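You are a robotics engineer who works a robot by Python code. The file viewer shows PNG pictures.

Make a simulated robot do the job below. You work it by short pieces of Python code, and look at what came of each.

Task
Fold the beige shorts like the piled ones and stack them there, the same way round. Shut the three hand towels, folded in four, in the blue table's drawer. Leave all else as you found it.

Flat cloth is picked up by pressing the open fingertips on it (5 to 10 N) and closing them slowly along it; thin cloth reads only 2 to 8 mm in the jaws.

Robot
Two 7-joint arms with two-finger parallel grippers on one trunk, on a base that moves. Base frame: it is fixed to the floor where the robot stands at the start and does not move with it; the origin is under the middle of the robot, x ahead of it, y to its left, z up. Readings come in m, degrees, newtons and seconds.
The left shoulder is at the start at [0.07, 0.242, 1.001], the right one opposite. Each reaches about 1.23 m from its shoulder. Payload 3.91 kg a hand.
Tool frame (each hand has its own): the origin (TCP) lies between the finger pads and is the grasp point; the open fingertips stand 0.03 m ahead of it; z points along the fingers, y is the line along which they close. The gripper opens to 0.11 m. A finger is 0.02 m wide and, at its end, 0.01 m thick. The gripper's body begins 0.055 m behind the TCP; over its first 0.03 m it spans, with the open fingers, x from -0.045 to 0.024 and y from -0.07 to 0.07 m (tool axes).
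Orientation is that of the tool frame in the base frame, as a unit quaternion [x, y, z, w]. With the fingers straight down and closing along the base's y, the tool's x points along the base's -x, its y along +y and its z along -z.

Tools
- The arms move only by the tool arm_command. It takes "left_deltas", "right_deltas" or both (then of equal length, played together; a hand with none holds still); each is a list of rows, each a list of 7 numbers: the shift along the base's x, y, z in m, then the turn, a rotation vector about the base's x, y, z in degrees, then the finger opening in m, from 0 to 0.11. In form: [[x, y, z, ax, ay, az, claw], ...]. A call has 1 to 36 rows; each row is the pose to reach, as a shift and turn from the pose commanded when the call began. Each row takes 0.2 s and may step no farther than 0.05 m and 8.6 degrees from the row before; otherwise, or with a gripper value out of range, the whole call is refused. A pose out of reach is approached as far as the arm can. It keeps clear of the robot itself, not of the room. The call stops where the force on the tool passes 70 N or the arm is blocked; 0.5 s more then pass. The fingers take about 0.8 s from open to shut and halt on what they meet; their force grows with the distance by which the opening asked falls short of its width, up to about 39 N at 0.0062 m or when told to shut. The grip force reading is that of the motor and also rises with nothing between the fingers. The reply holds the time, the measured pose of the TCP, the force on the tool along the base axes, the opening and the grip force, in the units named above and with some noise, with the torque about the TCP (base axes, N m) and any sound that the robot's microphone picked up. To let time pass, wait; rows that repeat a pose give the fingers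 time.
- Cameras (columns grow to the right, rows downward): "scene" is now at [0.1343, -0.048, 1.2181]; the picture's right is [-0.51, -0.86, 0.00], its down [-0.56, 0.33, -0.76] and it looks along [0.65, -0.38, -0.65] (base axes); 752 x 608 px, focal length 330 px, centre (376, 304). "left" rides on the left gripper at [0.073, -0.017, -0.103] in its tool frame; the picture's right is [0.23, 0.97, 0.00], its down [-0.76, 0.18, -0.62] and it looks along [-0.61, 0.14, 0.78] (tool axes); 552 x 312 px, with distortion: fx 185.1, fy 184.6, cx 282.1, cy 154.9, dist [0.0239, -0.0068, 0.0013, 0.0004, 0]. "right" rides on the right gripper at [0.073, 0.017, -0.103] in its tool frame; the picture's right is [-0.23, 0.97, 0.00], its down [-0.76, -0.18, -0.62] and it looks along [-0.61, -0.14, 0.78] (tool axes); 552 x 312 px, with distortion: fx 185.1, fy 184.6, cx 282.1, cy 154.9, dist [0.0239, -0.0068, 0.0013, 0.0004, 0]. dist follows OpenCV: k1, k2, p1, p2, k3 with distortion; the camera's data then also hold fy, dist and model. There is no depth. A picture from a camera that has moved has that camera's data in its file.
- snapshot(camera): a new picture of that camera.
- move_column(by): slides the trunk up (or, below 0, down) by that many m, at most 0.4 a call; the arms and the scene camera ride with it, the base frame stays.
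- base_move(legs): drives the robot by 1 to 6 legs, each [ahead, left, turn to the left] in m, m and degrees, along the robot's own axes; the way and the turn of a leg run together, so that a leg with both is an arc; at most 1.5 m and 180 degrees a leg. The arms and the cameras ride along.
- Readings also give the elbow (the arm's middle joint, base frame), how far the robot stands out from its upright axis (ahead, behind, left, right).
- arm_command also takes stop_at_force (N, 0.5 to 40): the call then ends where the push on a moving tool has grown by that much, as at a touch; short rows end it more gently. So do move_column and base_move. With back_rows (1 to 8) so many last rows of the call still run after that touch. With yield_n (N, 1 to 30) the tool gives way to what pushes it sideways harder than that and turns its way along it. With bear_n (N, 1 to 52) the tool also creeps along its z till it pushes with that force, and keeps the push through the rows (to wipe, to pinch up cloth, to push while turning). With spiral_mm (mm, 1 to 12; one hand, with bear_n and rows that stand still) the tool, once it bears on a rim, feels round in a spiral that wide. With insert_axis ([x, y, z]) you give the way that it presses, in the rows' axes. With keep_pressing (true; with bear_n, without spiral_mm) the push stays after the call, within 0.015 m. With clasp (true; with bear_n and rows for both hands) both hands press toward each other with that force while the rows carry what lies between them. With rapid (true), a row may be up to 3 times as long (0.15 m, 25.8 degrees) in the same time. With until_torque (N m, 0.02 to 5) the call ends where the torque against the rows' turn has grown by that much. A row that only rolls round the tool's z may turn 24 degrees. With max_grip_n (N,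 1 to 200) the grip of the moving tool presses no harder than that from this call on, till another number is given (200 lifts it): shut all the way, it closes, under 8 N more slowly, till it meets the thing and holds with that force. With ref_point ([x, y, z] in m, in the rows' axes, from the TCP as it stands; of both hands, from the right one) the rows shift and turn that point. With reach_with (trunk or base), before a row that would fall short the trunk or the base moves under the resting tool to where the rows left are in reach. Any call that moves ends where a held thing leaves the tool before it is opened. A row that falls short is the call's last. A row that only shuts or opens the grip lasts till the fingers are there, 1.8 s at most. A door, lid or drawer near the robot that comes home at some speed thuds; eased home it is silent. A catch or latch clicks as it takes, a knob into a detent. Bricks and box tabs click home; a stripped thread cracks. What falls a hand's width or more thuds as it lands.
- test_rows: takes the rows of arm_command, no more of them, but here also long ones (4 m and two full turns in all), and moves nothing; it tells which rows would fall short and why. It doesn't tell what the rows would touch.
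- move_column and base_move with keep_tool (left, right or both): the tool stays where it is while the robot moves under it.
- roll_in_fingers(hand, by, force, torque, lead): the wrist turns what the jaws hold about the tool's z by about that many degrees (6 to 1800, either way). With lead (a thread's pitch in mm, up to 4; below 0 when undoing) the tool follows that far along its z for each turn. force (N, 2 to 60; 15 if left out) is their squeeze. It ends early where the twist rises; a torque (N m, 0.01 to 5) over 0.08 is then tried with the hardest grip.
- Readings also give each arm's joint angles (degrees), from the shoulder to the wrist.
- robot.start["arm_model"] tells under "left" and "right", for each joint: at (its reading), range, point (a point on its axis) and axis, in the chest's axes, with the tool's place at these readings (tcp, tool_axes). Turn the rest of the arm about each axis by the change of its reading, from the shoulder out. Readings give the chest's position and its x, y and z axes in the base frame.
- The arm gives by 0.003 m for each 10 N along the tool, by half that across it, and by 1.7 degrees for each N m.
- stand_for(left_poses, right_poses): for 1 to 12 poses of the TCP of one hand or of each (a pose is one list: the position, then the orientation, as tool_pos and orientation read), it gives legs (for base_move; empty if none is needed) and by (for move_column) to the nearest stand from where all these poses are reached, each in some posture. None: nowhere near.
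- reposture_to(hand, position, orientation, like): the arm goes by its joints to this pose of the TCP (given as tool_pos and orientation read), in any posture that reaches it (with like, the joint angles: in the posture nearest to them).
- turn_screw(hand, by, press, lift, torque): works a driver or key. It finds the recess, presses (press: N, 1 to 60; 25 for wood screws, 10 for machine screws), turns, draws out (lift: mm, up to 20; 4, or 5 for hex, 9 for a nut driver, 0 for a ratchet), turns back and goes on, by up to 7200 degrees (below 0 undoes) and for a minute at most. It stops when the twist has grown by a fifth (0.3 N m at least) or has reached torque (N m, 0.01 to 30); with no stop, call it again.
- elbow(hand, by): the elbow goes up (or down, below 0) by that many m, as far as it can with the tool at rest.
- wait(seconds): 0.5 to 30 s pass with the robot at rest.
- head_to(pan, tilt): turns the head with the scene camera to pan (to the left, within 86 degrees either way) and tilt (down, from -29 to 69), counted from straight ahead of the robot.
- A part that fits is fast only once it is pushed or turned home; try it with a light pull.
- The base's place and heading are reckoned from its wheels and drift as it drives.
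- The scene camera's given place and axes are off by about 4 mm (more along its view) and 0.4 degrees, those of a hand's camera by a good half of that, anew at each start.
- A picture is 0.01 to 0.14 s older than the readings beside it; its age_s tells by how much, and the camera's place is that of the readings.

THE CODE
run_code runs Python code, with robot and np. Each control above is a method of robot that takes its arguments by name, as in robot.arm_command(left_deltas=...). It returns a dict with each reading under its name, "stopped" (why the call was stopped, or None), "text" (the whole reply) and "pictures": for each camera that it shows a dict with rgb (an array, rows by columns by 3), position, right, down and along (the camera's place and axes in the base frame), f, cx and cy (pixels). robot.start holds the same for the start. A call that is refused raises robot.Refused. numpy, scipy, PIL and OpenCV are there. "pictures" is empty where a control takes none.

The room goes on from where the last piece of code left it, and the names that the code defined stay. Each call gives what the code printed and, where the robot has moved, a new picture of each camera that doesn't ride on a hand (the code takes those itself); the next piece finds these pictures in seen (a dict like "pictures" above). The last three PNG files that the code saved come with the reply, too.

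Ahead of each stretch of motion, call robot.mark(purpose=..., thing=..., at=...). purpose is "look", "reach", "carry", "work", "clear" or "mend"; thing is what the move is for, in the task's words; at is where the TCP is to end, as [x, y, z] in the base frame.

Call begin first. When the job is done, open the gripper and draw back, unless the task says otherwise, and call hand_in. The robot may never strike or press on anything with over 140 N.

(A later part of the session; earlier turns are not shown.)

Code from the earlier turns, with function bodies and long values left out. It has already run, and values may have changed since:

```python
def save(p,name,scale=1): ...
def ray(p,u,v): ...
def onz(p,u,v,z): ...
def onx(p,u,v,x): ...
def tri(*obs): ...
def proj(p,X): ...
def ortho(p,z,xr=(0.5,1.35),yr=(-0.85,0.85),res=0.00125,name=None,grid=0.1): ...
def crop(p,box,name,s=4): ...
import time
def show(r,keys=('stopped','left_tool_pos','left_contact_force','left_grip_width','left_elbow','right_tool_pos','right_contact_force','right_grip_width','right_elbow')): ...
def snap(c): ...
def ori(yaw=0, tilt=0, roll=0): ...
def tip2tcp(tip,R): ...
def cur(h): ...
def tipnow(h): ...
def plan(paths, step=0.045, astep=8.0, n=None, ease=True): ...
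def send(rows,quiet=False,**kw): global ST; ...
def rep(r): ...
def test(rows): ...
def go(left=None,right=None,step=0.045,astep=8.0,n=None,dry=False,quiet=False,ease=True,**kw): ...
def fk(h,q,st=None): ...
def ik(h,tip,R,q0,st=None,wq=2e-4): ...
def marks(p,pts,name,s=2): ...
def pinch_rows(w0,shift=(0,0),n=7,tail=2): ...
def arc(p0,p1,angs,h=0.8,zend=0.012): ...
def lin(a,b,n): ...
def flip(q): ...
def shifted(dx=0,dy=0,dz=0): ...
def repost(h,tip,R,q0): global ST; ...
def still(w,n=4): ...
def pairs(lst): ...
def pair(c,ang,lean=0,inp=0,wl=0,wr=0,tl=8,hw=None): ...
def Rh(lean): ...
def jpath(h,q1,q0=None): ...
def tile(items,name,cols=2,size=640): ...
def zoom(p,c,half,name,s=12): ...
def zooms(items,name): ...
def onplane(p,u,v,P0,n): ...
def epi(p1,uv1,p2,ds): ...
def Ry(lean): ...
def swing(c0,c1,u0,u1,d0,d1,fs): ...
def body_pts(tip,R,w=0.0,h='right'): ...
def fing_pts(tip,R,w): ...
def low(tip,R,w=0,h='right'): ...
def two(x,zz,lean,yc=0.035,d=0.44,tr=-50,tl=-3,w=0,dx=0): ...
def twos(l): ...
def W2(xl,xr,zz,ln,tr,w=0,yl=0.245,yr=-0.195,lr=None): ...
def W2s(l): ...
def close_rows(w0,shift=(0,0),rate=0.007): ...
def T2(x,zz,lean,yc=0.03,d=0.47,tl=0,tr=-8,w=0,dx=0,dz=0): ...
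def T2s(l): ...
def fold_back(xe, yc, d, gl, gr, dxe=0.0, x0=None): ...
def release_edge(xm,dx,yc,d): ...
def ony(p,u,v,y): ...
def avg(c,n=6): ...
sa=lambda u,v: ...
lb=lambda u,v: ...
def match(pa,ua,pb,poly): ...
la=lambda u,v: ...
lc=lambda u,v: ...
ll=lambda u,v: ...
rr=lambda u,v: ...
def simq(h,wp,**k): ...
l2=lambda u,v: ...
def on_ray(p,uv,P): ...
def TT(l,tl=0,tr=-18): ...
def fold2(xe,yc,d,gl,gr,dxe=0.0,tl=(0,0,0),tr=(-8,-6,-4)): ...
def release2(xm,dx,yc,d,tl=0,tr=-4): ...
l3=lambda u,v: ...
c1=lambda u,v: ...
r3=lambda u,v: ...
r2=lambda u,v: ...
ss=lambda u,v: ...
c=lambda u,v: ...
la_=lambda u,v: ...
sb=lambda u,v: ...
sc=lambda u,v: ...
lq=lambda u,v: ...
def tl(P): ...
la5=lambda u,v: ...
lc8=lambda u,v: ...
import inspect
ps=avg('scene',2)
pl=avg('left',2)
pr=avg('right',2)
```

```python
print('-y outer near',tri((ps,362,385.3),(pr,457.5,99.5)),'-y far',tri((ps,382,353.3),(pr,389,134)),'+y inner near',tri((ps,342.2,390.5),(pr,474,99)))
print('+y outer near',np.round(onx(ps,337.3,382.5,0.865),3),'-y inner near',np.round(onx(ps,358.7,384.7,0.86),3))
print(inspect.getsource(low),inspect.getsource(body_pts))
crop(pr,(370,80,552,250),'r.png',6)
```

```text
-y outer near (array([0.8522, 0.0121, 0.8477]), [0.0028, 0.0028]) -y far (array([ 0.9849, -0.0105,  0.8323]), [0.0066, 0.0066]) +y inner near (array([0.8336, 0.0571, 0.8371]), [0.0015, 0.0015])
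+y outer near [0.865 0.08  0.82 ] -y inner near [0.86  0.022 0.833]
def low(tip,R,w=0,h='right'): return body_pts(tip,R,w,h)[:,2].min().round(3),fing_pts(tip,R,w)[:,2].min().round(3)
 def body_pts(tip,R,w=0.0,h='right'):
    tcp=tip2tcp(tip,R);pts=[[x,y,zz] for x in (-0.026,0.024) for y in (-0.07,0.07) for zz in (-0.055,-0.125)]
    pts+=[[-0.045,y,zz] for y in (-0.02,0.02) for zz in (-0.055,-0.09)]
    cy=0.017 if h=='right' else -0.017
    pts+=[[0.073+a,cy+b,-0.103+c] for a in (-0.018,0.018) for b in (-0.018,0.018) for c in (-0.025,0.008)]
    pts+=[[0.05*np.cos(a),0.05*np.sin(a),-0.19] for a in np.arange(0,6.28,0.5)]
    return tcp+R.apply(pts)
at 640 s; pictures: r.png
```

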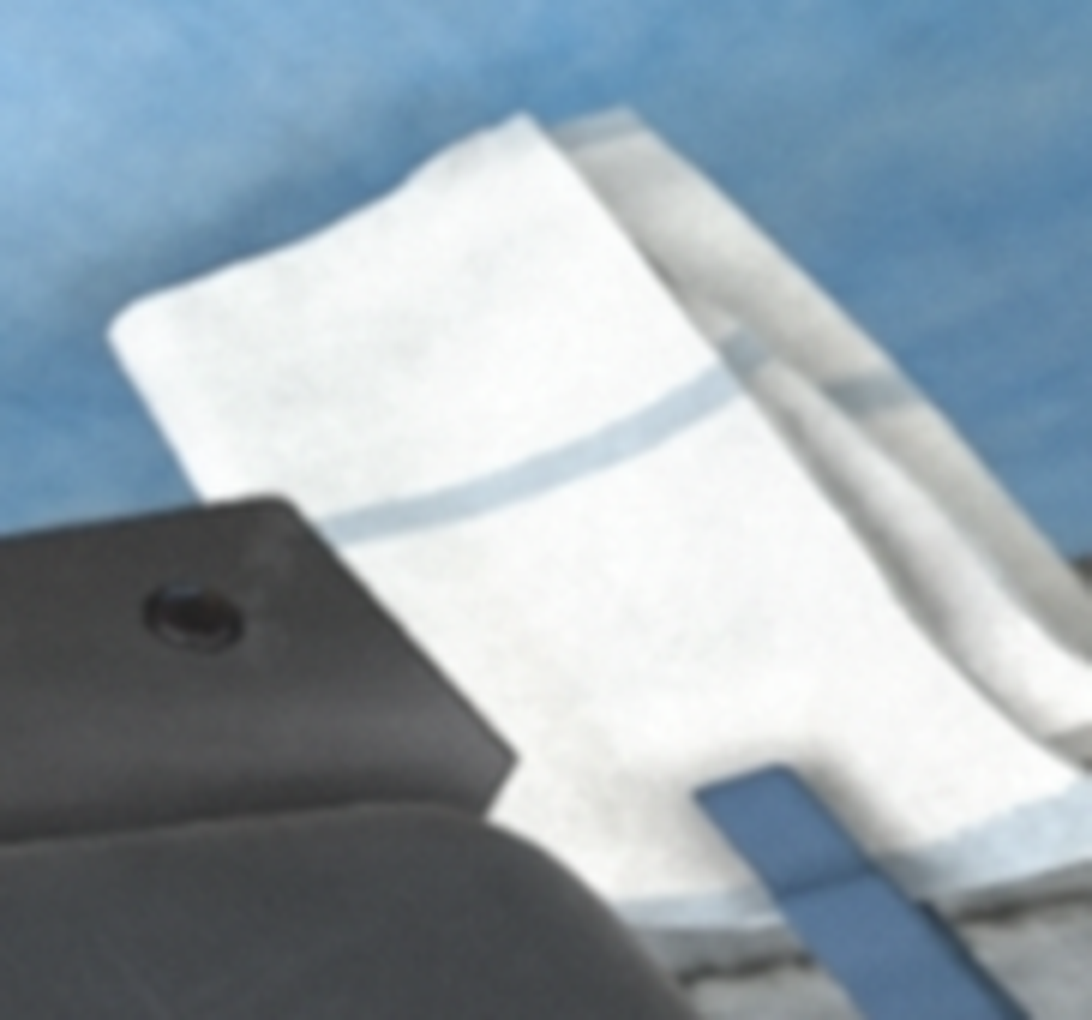

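```python
carry=[([0.74,-0.09,1.07],ori(-70,0,0),0),([0.62,-0.29,1.06],ori(-150,0,4),0),([0.60,-0.47,1.04],ori(-179,0,8),0),([0.598,-0.535,1.0],ori(-179,0,8),0)]
lay=[([0.598,-0.52,0.965],ori(-179,0,10),0),([0.599,-0.465,0.925],ori(-179,0,14),0),([0.60,-0.38,0.85],ori(-179,0,20),0),([0.602,-0.292,0.757],ori(-179,0,26),0)]
t=go(carry+lay,step=0.045,dry=True); print(t['text'][:600])
simq('left',carry+lay,step=0.045,astep=8,n=None,ease=True)
B=body_pts(np.array(lay[-1][0]),lay[-1][1],0,'left'); print(B.min(0).round(3),B.max(0).round(3))
```

```text
36 rows
TEST every row is in reach
every row is in reach
[ 84.  47. -83. 115.  88. -94.  62.] 0.0 [0.68 0.47 1.24]
[ 84.  47. -83. 117.  88. -94.  58.] 0.0 [0.68 0.47 1.24]
[ 84.  47. -83. 119.  88. -94.  55.] 0.0 [0.68 0.47 1.25]
[ 84.  46. -83. 121.  88. -95.  51.] 0.0 [0.68 0.46 1.25]
[ 84.  46. -83. 123.  88. -95.  47.] 0.0 [0.69 0.46 1.24]
[ 84.  45. -83. 125.  89. -95.  43.] 0.0 [0.69 0.46 1.24]
[ 84.  44. -83. 127.  89. -95.  39.] 0.0 [0.7  0.45 1.24]
[ 85.  43. -83. 129.  89. -95.  35.] 0.0 [0.71 0.44 1.24]
[ 85.  42. -83. 130.  89. -95.  30.] 0.0 [0.71 0.43 1.25]
[ 85.  40. -83. 132.  89. -95.  26.] 0.0 [0.72 0.42 1.24]
[ 85.  38. -84. 133.  89. -95.  21.] 0.0 [0.73 0.4  1.24]
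[ 85.  36. -84. 134.  89. -95.  17.] 0.0 [0.74 0.39 1.25]
[ 85.  34. -84. 135.  88. -95.  12.] 0.0 [0.75 0.37 1.24]
[ 85.  32. -84. 135.  88. -95.   7.] 0.0 [0.76 0.35 1.24]
[ 85.  29. -84. 136.  87. -95.   2.] 0.0 [0.77 0.33 1.24]
[ 85.  27. -85. 136.  87. -95.  -4.] 0.0 [0.78 0.31 1.24]
[ 85.  24. -85. 136.  86. -94.  -9.] 0.0 [0.79 0.28 1.24]
[ 85.  21. -86. 135.  86. -94. -15.] 0.0 [0.8  0.26 1.24]
[ 85.  18. -86. 134.  85. -94. -21.] 0.0 [0.81 0.23 1.24]
[ 85.  14. -86. 133.  85. -93. -27.] 0.0 [0.82 0.19 1.24]
[ 85.  11. -87. 131.  84. -93. -34.] 0.0 [0.82 0.16 1.24]
[ 85.   6. -87. 127.  83. -92. -40.] 0.0 [0.83 0.12 1.23]
[ 84.   1. -88. 123.  82. -90. -46.] 0.0 [0.83 0.08 1.23]
[ 84.  -3. -88. 118.  81. -89. -54.] 0.001 [0.82 0.03 1.23]
[ 83.  -7. -89. 113.  80. -88. -59.] 0.0 [ 0.82 -0.    1.22]
[ 82. -11. -91. 108.  79. -87. -60.] 0.0 [ 0.81 -0.04  1.2 ]
[ 80. -11. -93. 108.  76. -84. -60.] 0.0 [ 0.8  -0.04  1.19]
[ 78.  -7. -96. 112.  72. -81. -60.] 0.001 [ 0.81 -0.    1.17]
[ 76.  -2. -97. 116.  68. -78. -59.] 0.001 [0.81 0.04 1.15]
[ 75.   2. -99. 119.  64. -76. -59.] 0.001 [0.81 0.08 1.13]
[  73.    6. -101.  122.   60.  -73.  -59.] 0.001 [0.8  0.11 1.11]
[  71.    9. -103.  124.   56.  -70.  -60.] 0.001 [0.79 0.15 1.1 ]
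[  69.   13. -105.  125.   52.  -67.  -61.] 0.0 [0.78 0.19 1.08]
[  68.   17. -107.  126.   48.  -64.  -62.] 0.0 [0.77 0.22 1.07]
[  66.   20. -109.  126.   45.  -61.  -63.] 0.0 [0.76 0.25 1.06]
[  65.   23. -110.  126.   42.  -58.  -65.] 0.0 [0.74 0.27 1.05]
[ 0.551 -0.318  0.803] [ 0.692 -0.152  0.977]
at 641 s; pictures: scene
```

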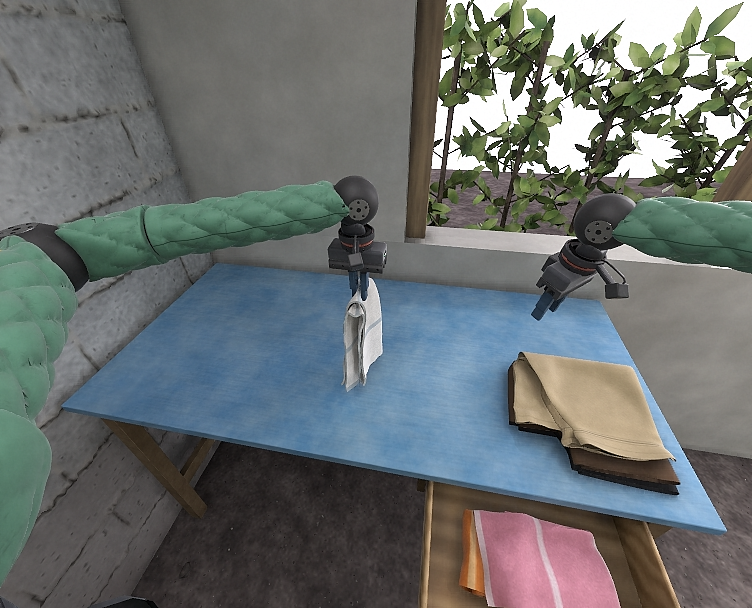

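```python
robot.mark(purpose='look',thing="blue table's drawer",at=[0.925,0.028,1.06])
ST=robot.head_to(pan=-18,tilt=55)
robot.mark(purpose='carry',thing='hand towels',at=[0.598,-0.535,1.0])
r=go(carry,step=0.04,astep=7)
time.sleep(1.5)
ps=avg('scene',2); crop(ps,(300,200,600,470),'s.png',4); pl=avg('left',2); save(pl,'l.png',2); pr=avg('right',2); save(pr,'r.png',2)
```

```text
t649.4 stop=None
  l tip [0.5977, -0.535, 1.0007] F [0.0, 0.4, -1.2] w 0.0083 g 23 el [0.802, -0.048, 1.211]
  r tip [0.9505, -0.3607, 1.0591] F [-0.4, 0.2, 0.1] w 0.0389 g 0 el [0.638, -0.795, 1.356]
   ["left joints allow a turn about the tool's z of: [110.0, -240.0]"]
at 652 s; pictures: scene, s.png, l.png, r.png
```

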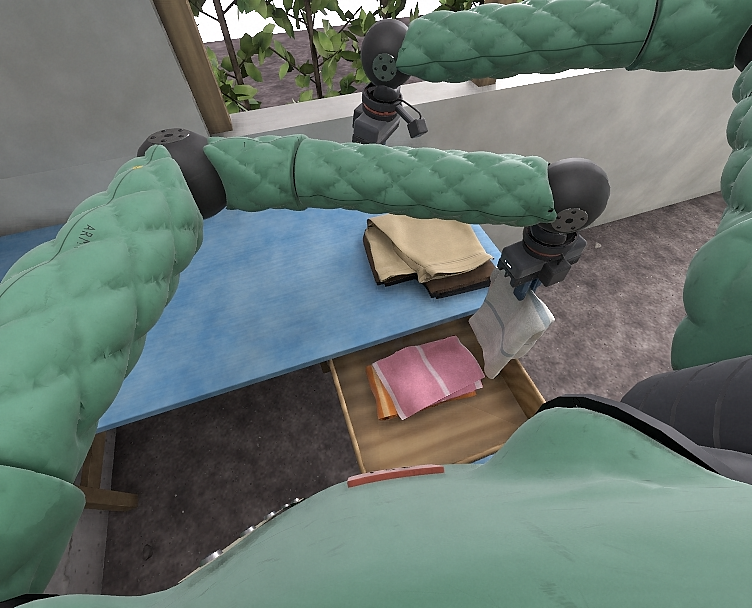

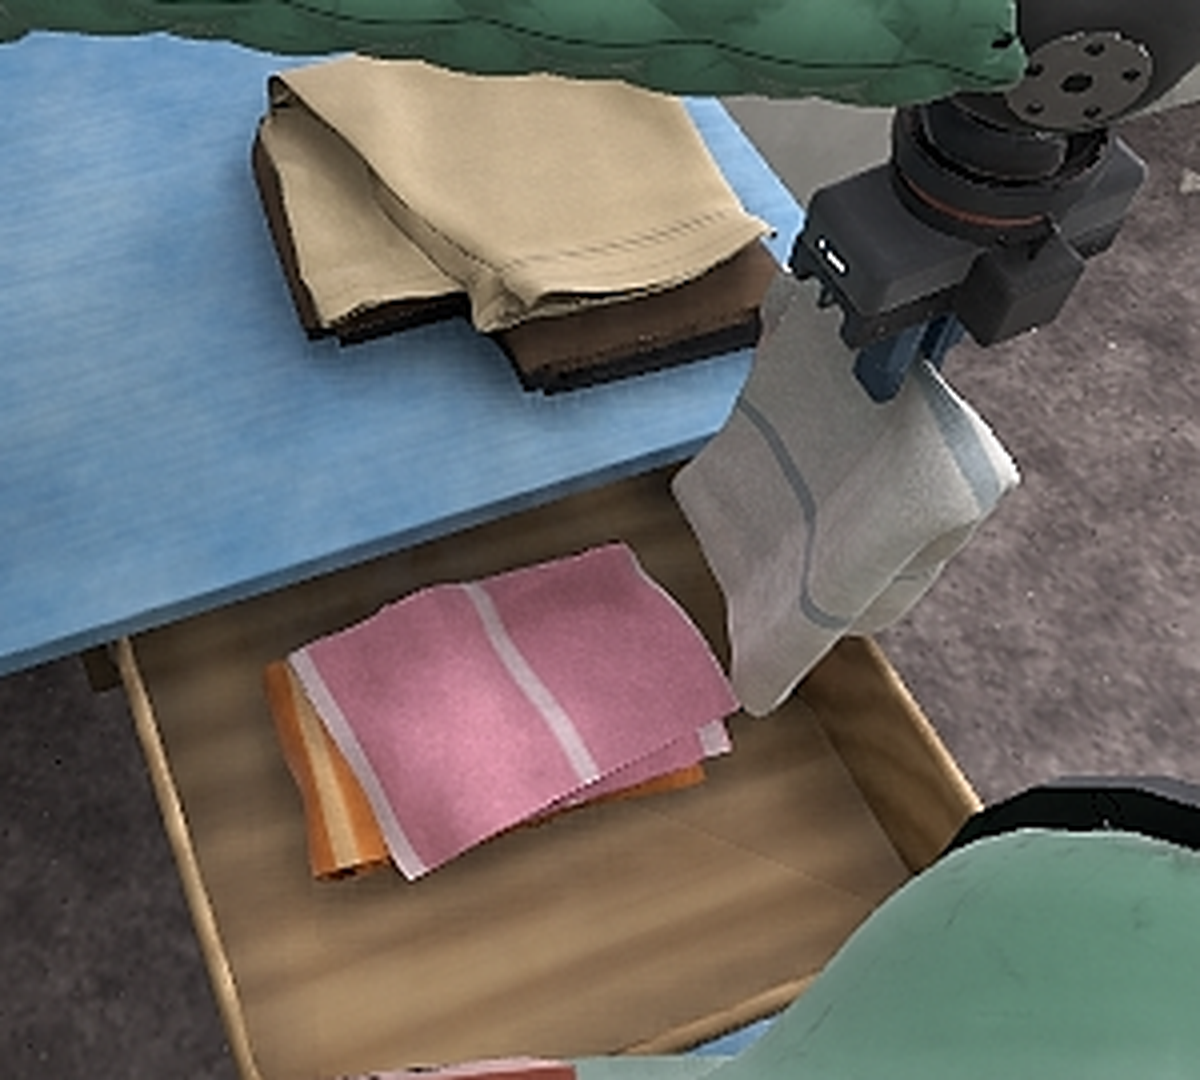

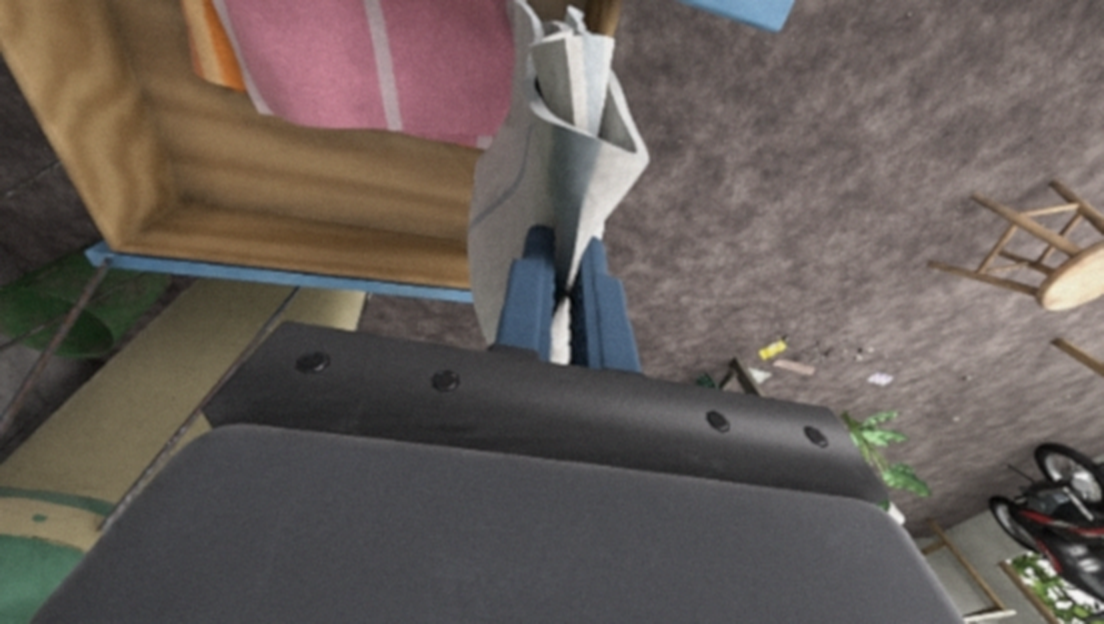

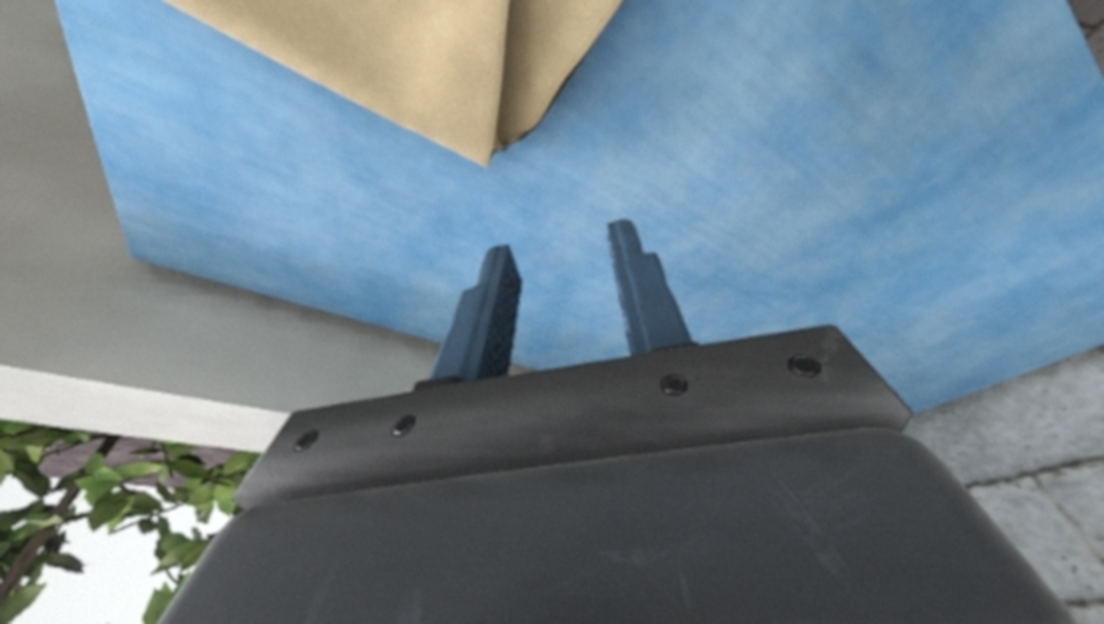

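```python
for z in (0.77,0.785): print(z,'far corner',np.round(onz(ps,468,321.2,z),3),'near corner',np.round(onz(ps,490,379,z),3))
print('tri far',tri((ps,468,321.2),(pl,257,1)))
for z in (0.72,0.735): print(z,'pink far/near fold',np.round(onz(ps,456.2,336.2,z),3),np.round(onz(ps,485,377,z),3),'open end',np.round(onz(ps,372,363.5,z),3),np.round(onz(ps,403,420,z),3))
print('striped',[np.round(onz(pl,288,4,z),3) for z in (0.77,0.785)])
print('rim r',np.round(onz(ps,300+865/4,200+637/4,0.768),3),np.round(onz(ps,300+975/4,200+810/4,0.768),3),'table edge',np.round(onz(ps,300+690/4,200+440/4,0.80),3))
crop(pl,(220,0,340,130),'l.png',8); crop(ps,(440,280,570,400),'s.png',8)
```

```text
0.77 far corner [ 0.687 -0.529  0.77 ] near corner [ 0.534 -0.507  0.77 ]
0.785 far corner [ 0.679 -0.522  0.785] near corner [ 0.53  -0.5    0.785]
tri far (array([ 0.6677, -0.5083,  0.8106]), [0.0008, 0.0008])
0.72 pink far/near fold [ 0.679 -0.504  0.72 ] [ 0.556 -0.521  0.72 ] open end [ 0.673 -0.272  0.72 ] [ 0.522 -0.297  0.72 ]
0.735 pink far/near fold [ 0.672 -0.497  0.735] [ 0.552 -0.514  0.735] open end [ 0.667 -0.27   0.735] [ 0.518 -0.294  0.735]
striped [array([ 0.677, -0.555,  0.77 ]), array([ 0.676, -0.553,  0.785])]
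rim r [ 0.559 -0.59   0.768] [ 0.451 -0.592  0.768] table edge [ 0.698 -0.539  0.8  ]
at 652 s; pictures: l.png, s.png
```

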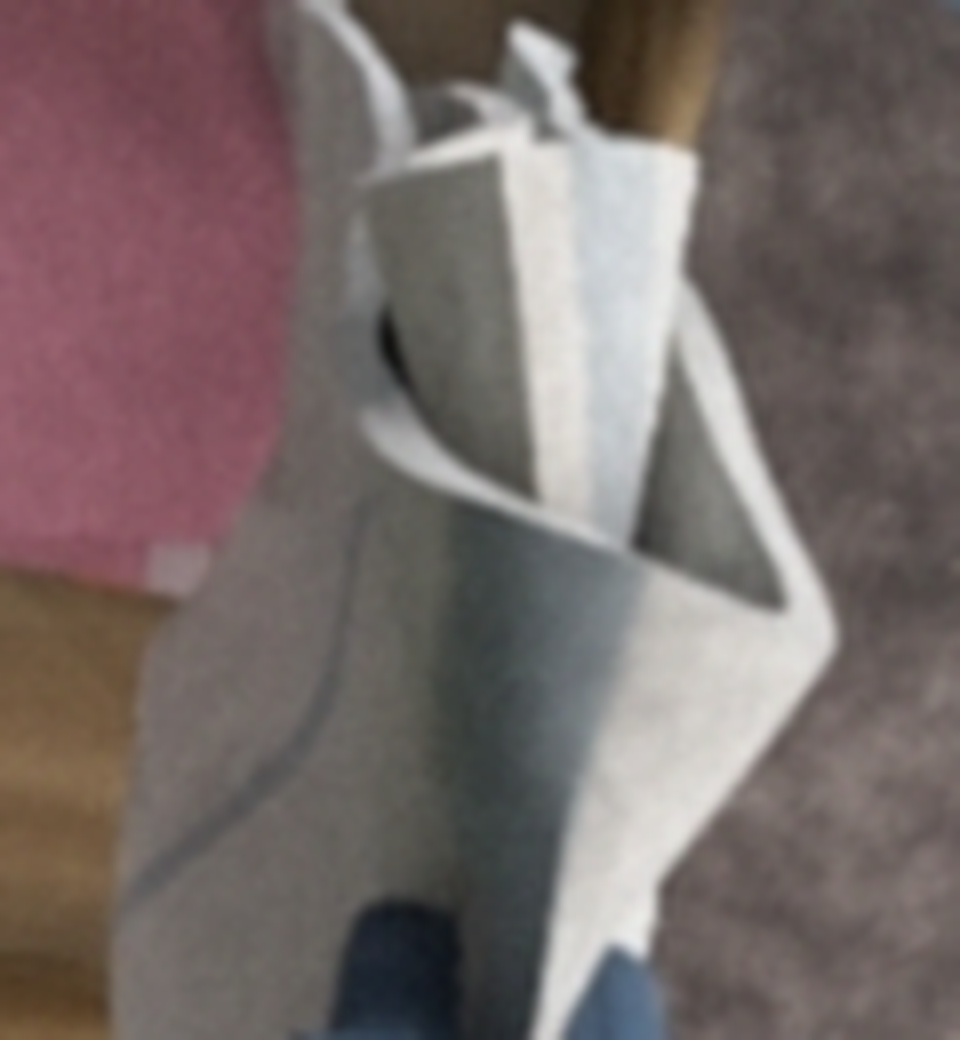

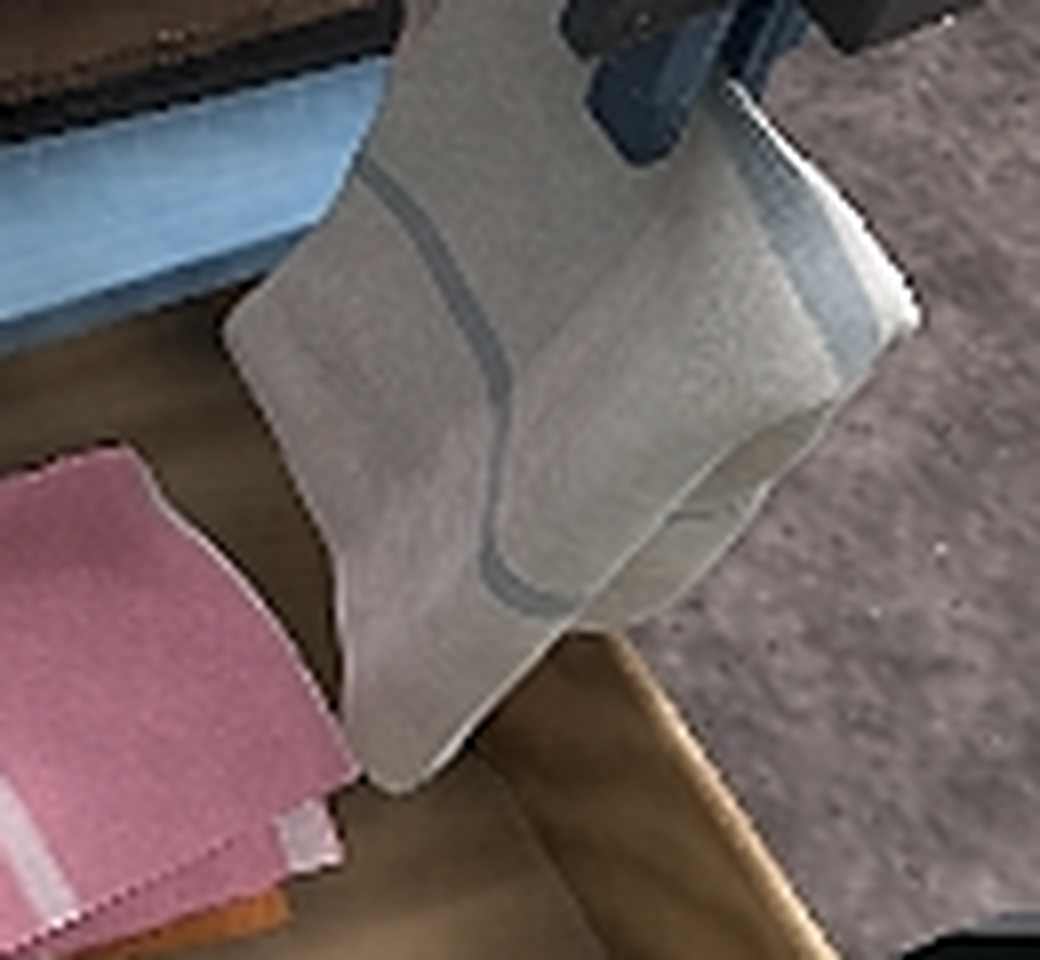

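```python
print([np.round(onz(ps,520,357.5,z),3) for z in (0.78,0.82,0.86)])
lay=[([0.602,-0.545,0.968],ori(-179,0,8),0),([0.603,-0.53,0.95],ori(-179,0,10),0),([0.604,-0.48,0.932],ori(-179,0,14),0),([0.604,-0.43,0.897],ori(-179,0,18),0)]
t=go(lay,step=0.02,dry=True); print(t['text'][:200])
if 'every row' in t['text']:
    robot.mark(purpose='carry',thing='hand towels',at=[0.604,-0.292,0.757])
    r=go(lay,step=0.02)
    ps=avg('scene',2); crop(ps,(340,250,580,450),'s.png',5); pl=avg('left',2); save(pl,'l.png',2)
```

```text
[array([ 0.557, -0.593,  0.78 ]), array([ 0.545, -0.569,  0.82 ]), array([ 0.533, -0.546,  0.86 ])]
9 rows
TEST every row is in reach
every row is in reach
t654.0 stop=None
  l tip [0.6039, -0.4295, 0.8966] F [-0.4, 0.8, -1.6] w 0.0083 g 22 el [0.805, 0.096, 1.132]
  r tip [0.9506, -0.3602, 1.0592] F [-0.4, 0.1, 0.3] w 0.0389 g 0 el [0.637, -0.797, 1.355]
   ["left joints allow a turn about the tool's z of: [140.0, -270.0]"]
at 654 s; pictures: scene, s.png, l.png
```

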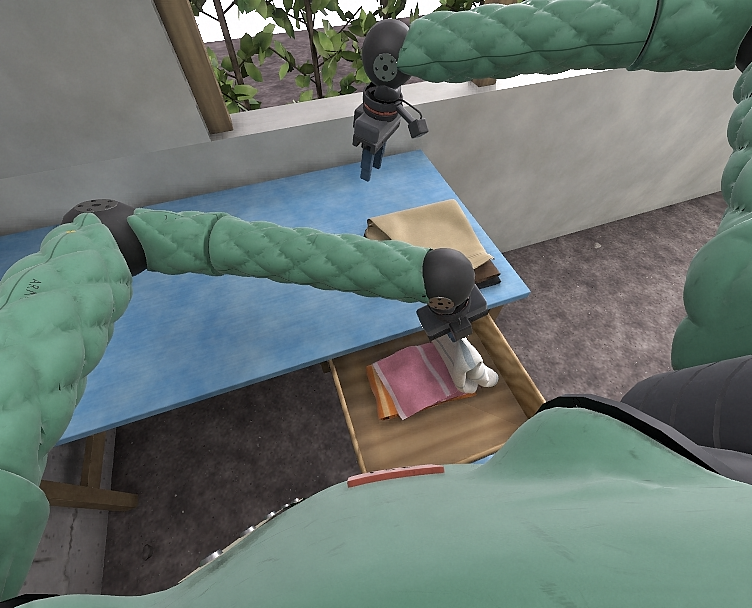

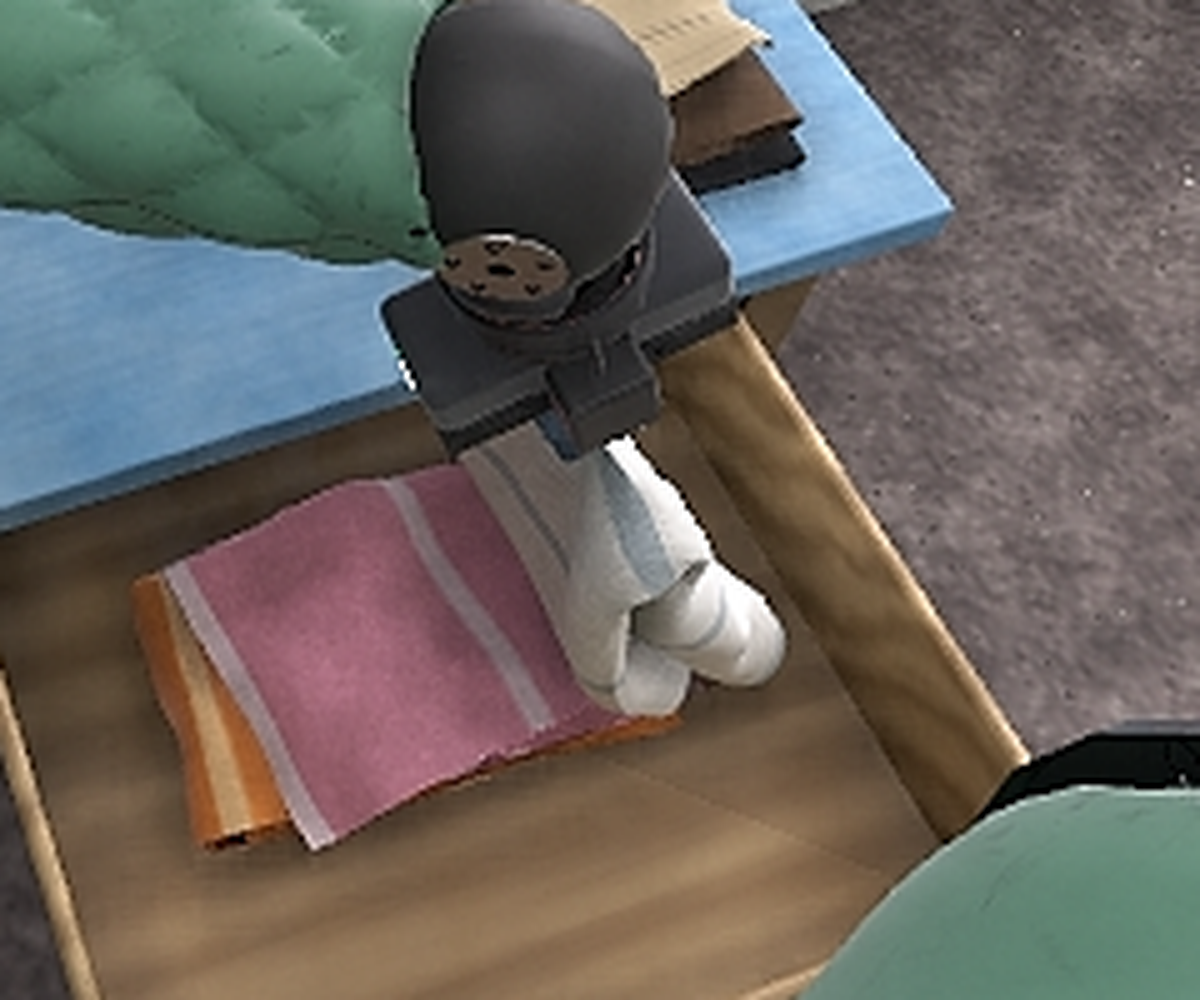

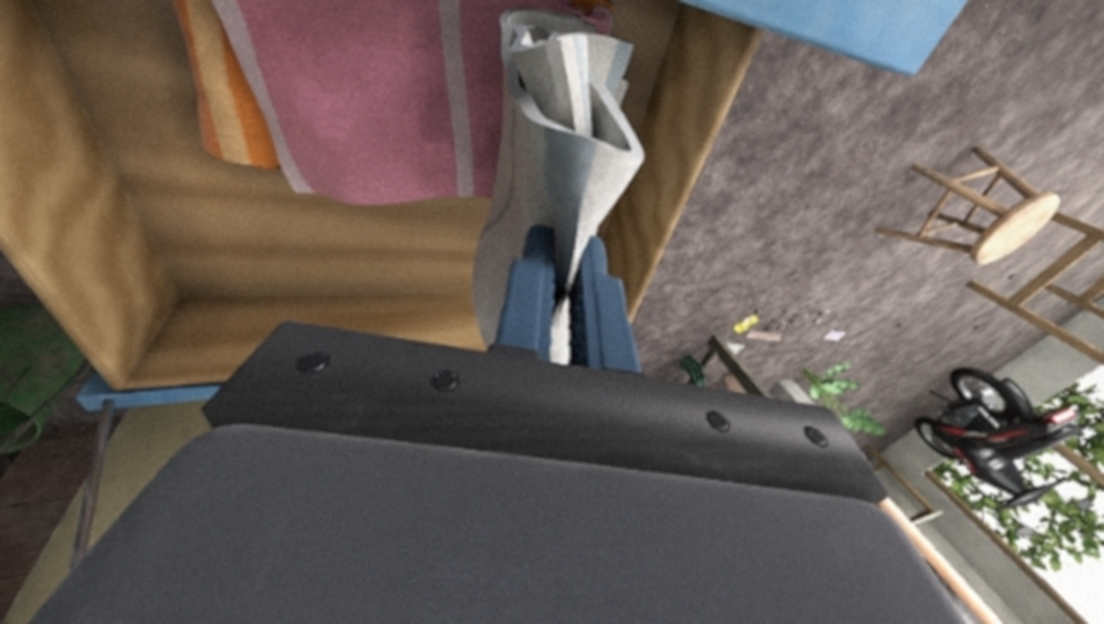

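```python
pl=avg('left',5); ps=avg('scene',4)
crop(pl,(230,0,340,90),'l.png',10); crop(ps,(430,325,510,405),'s.png',12)
print(np.round(onz(ps,340+785/5,250+635/5,0.73),3),np.round(onz(ps,340+680/5,250+705/5,0.73),3),np.round(onz(pl,316,23,0.745),3),np.round(onz(pl,314,42,0.745),3),np.round(onz(pl,254,6,0.745),3))
```

```text
[ 0.544 -0.543  0.73 ] [ 0.529 -0.479  0.73 ] [ 0.671 -0.51   0.745] [ 0.649 -0.516  0.745] [ 0.669 -0.427  0.745]
at 655 s; pictures: l.png, s.png
```

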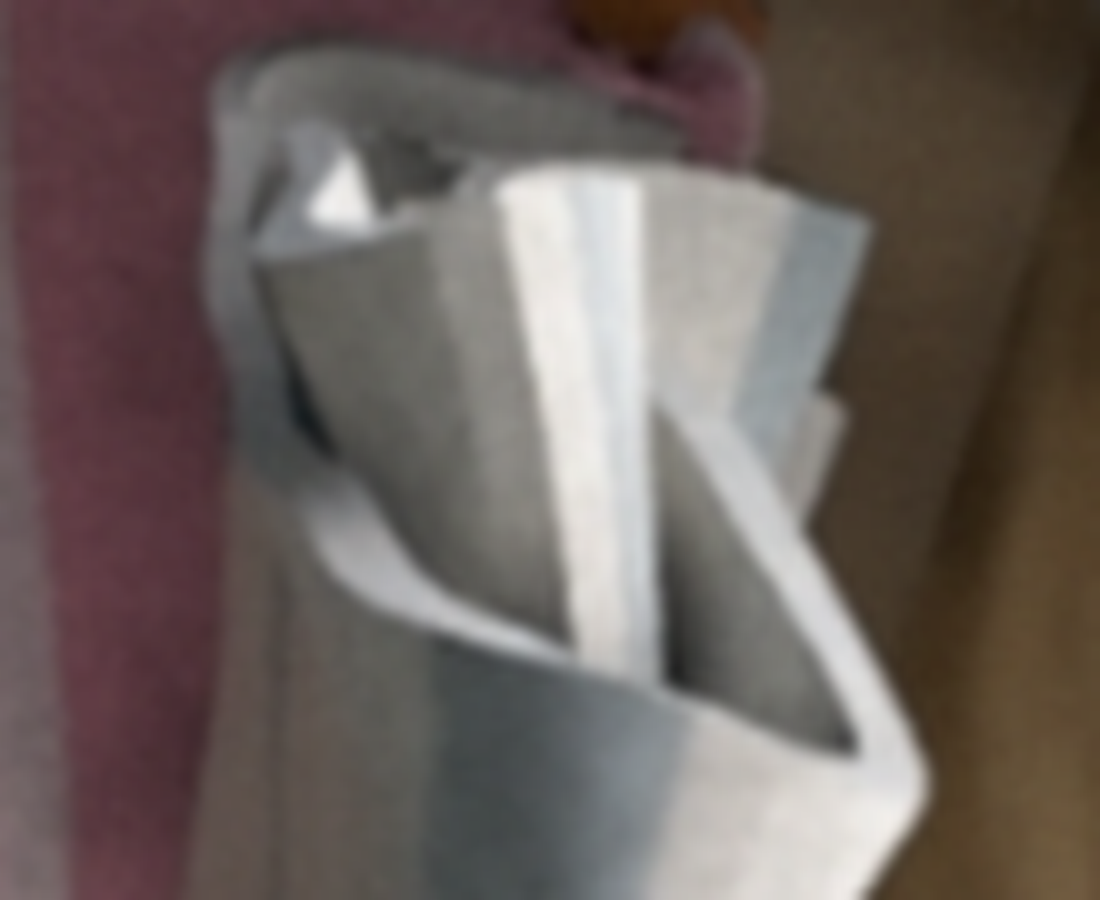

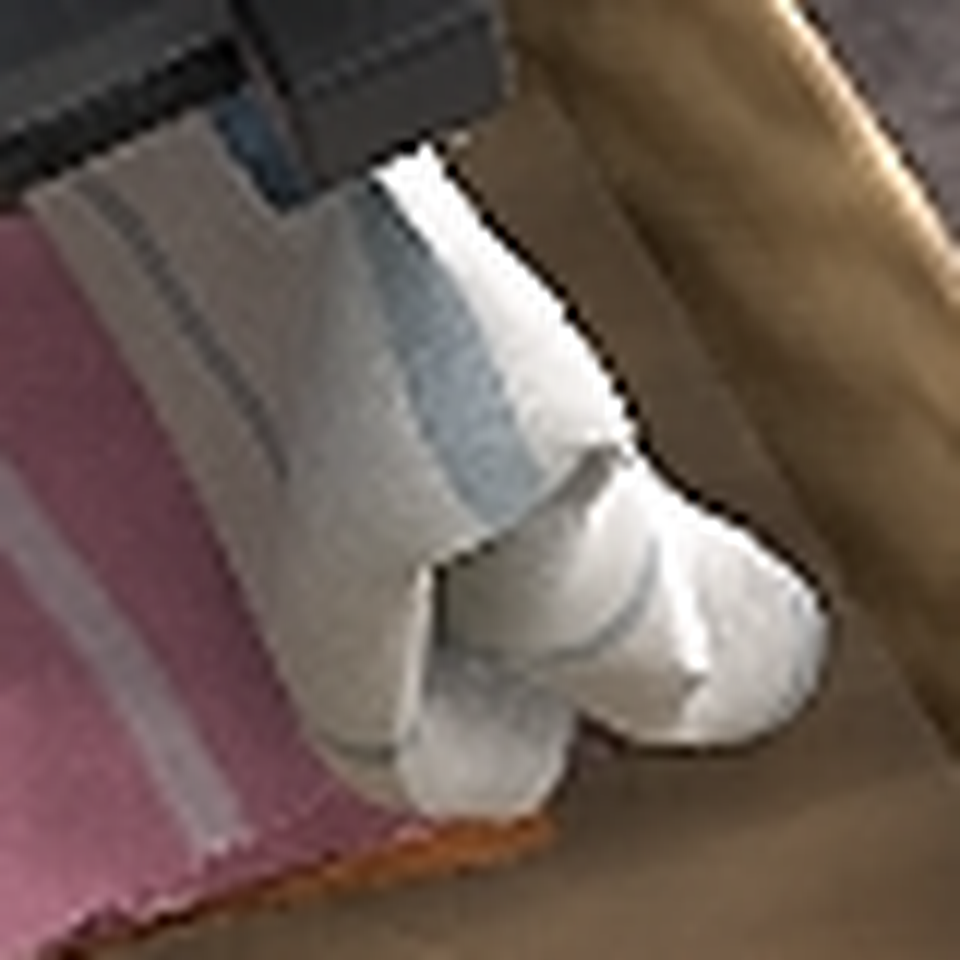

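```python
lay=[([0.605,-0.37,0.862],ori(-179,0,22),0),([0.606,-0.31,0.81],ori(-179,0,26),0),([0.607,-0.266,0.75],ori(-179,0,30),0)]
B=body_pts(np.array(lay[-1][0]),lay[-1][1],0,'left'); print(B[B[:,2]<0.84].round(3))
t=go(lay,step=0.022,dry=True); print(t['text'][:200])
if 'every row' in t['text']:
    robot.mark(purpose='carry',thing='hand towels',at=[0.607,-0.266,0.75])
    r=go(lay,step=0.022)
    ps=avg('scene',3); crop(ps,(320,290,540,450),'s.png',5); pl=avg('left',3); save(pl,'l.png',2)
```

```text
[[ 0.579 -0.163  0.789]
 [ 0.629 -0.162  0.789]
 [ 0.561 -0.207  0.814]
 [ 0.562 -0.242  0.834]]
11 rows
TEST every row is in reach
every row is in reach
t657.2 stop=None
  l tip [0.6065, -0.2659, 0.7506] F [-0.7, 0.2, -1.7] w 0.0083 g 22 el [0.717, 0.321, 1.047]
  r tip [0.9505, -0.3605, 1.0592] F [-0.3, 0.1, 0.6] w 0.0389 g 0 el [0.636, -0.797, 1.355]
   ["left joints allow a turn about the tool's z of: [170.0, -310.0]"]
at 657 s; pictures: scene, s.png, l.png
```

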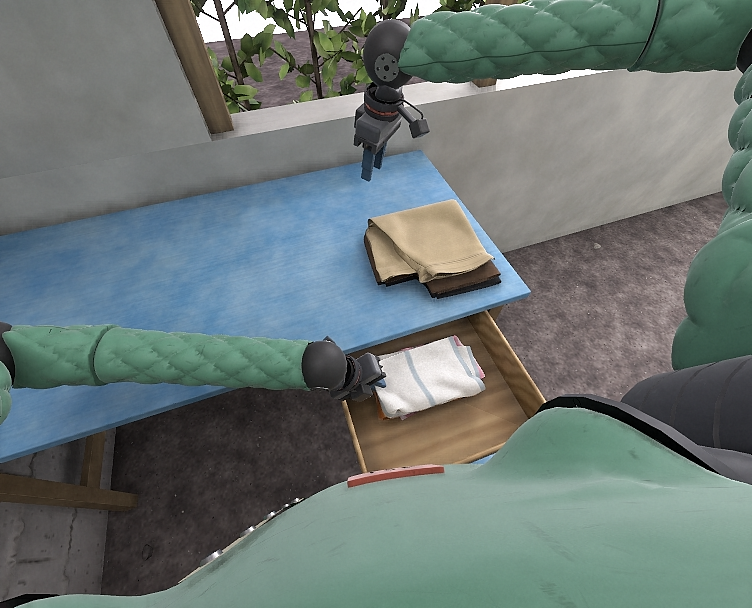

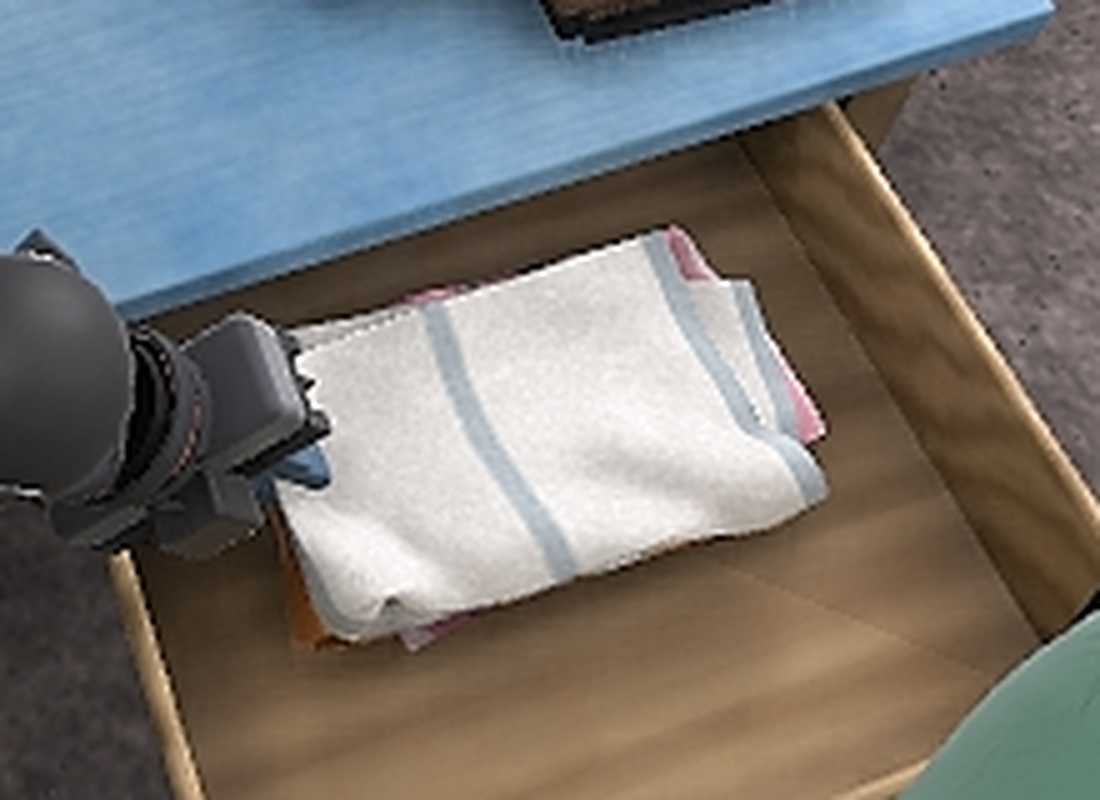

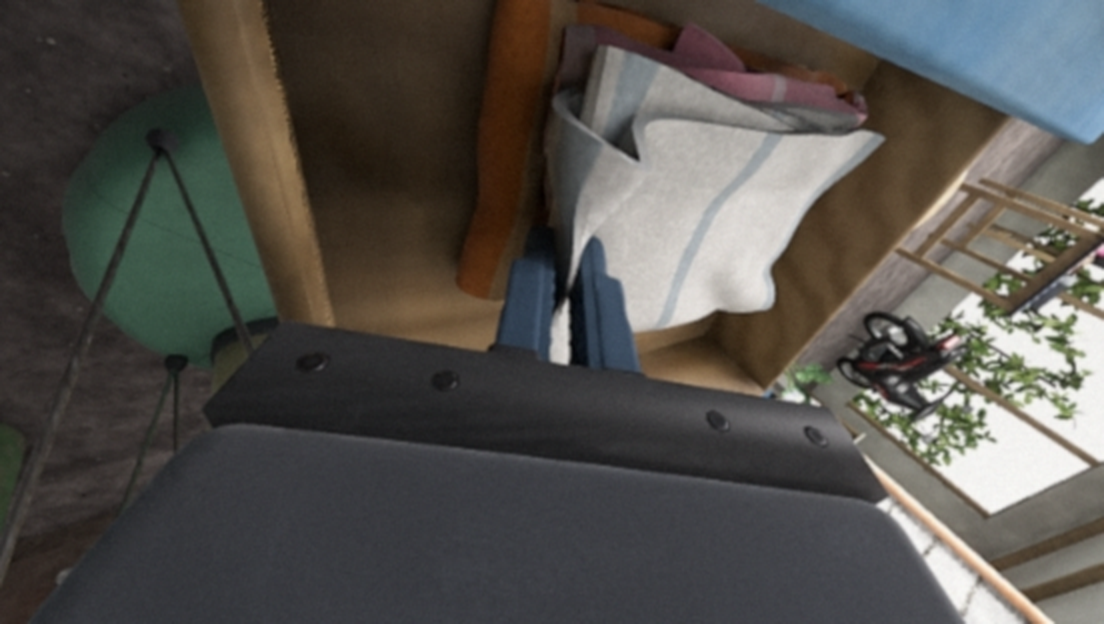

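```python
pl=avg('left',5); ps=avg('scene',5)
crop(pl,(260,0,460,180),'l.png',6); crop(ps,(420,320,500,410),'s.png',12)
print('top far',tri((ps,452.5,336.5),(pl,442,68.5)))
print('near',tri((ps,485,389),(pl,387,152)))
for z in (0.735,0.745): print('second',np.round(onz(ps,470,346.5,z),3))
```

```text
top far (array([ 0.6694, -0.481 ,  0.7475]), [0.0003, 0.0003])
near (array([ 0.5293, -0.4985,  0.7454]), [0.0075, 0.0075])
second [ 0.635 -0.516  0.735]
second [ 0.631 -0.511  0.745]
at 657 s; pictures: l.png, s.png
```

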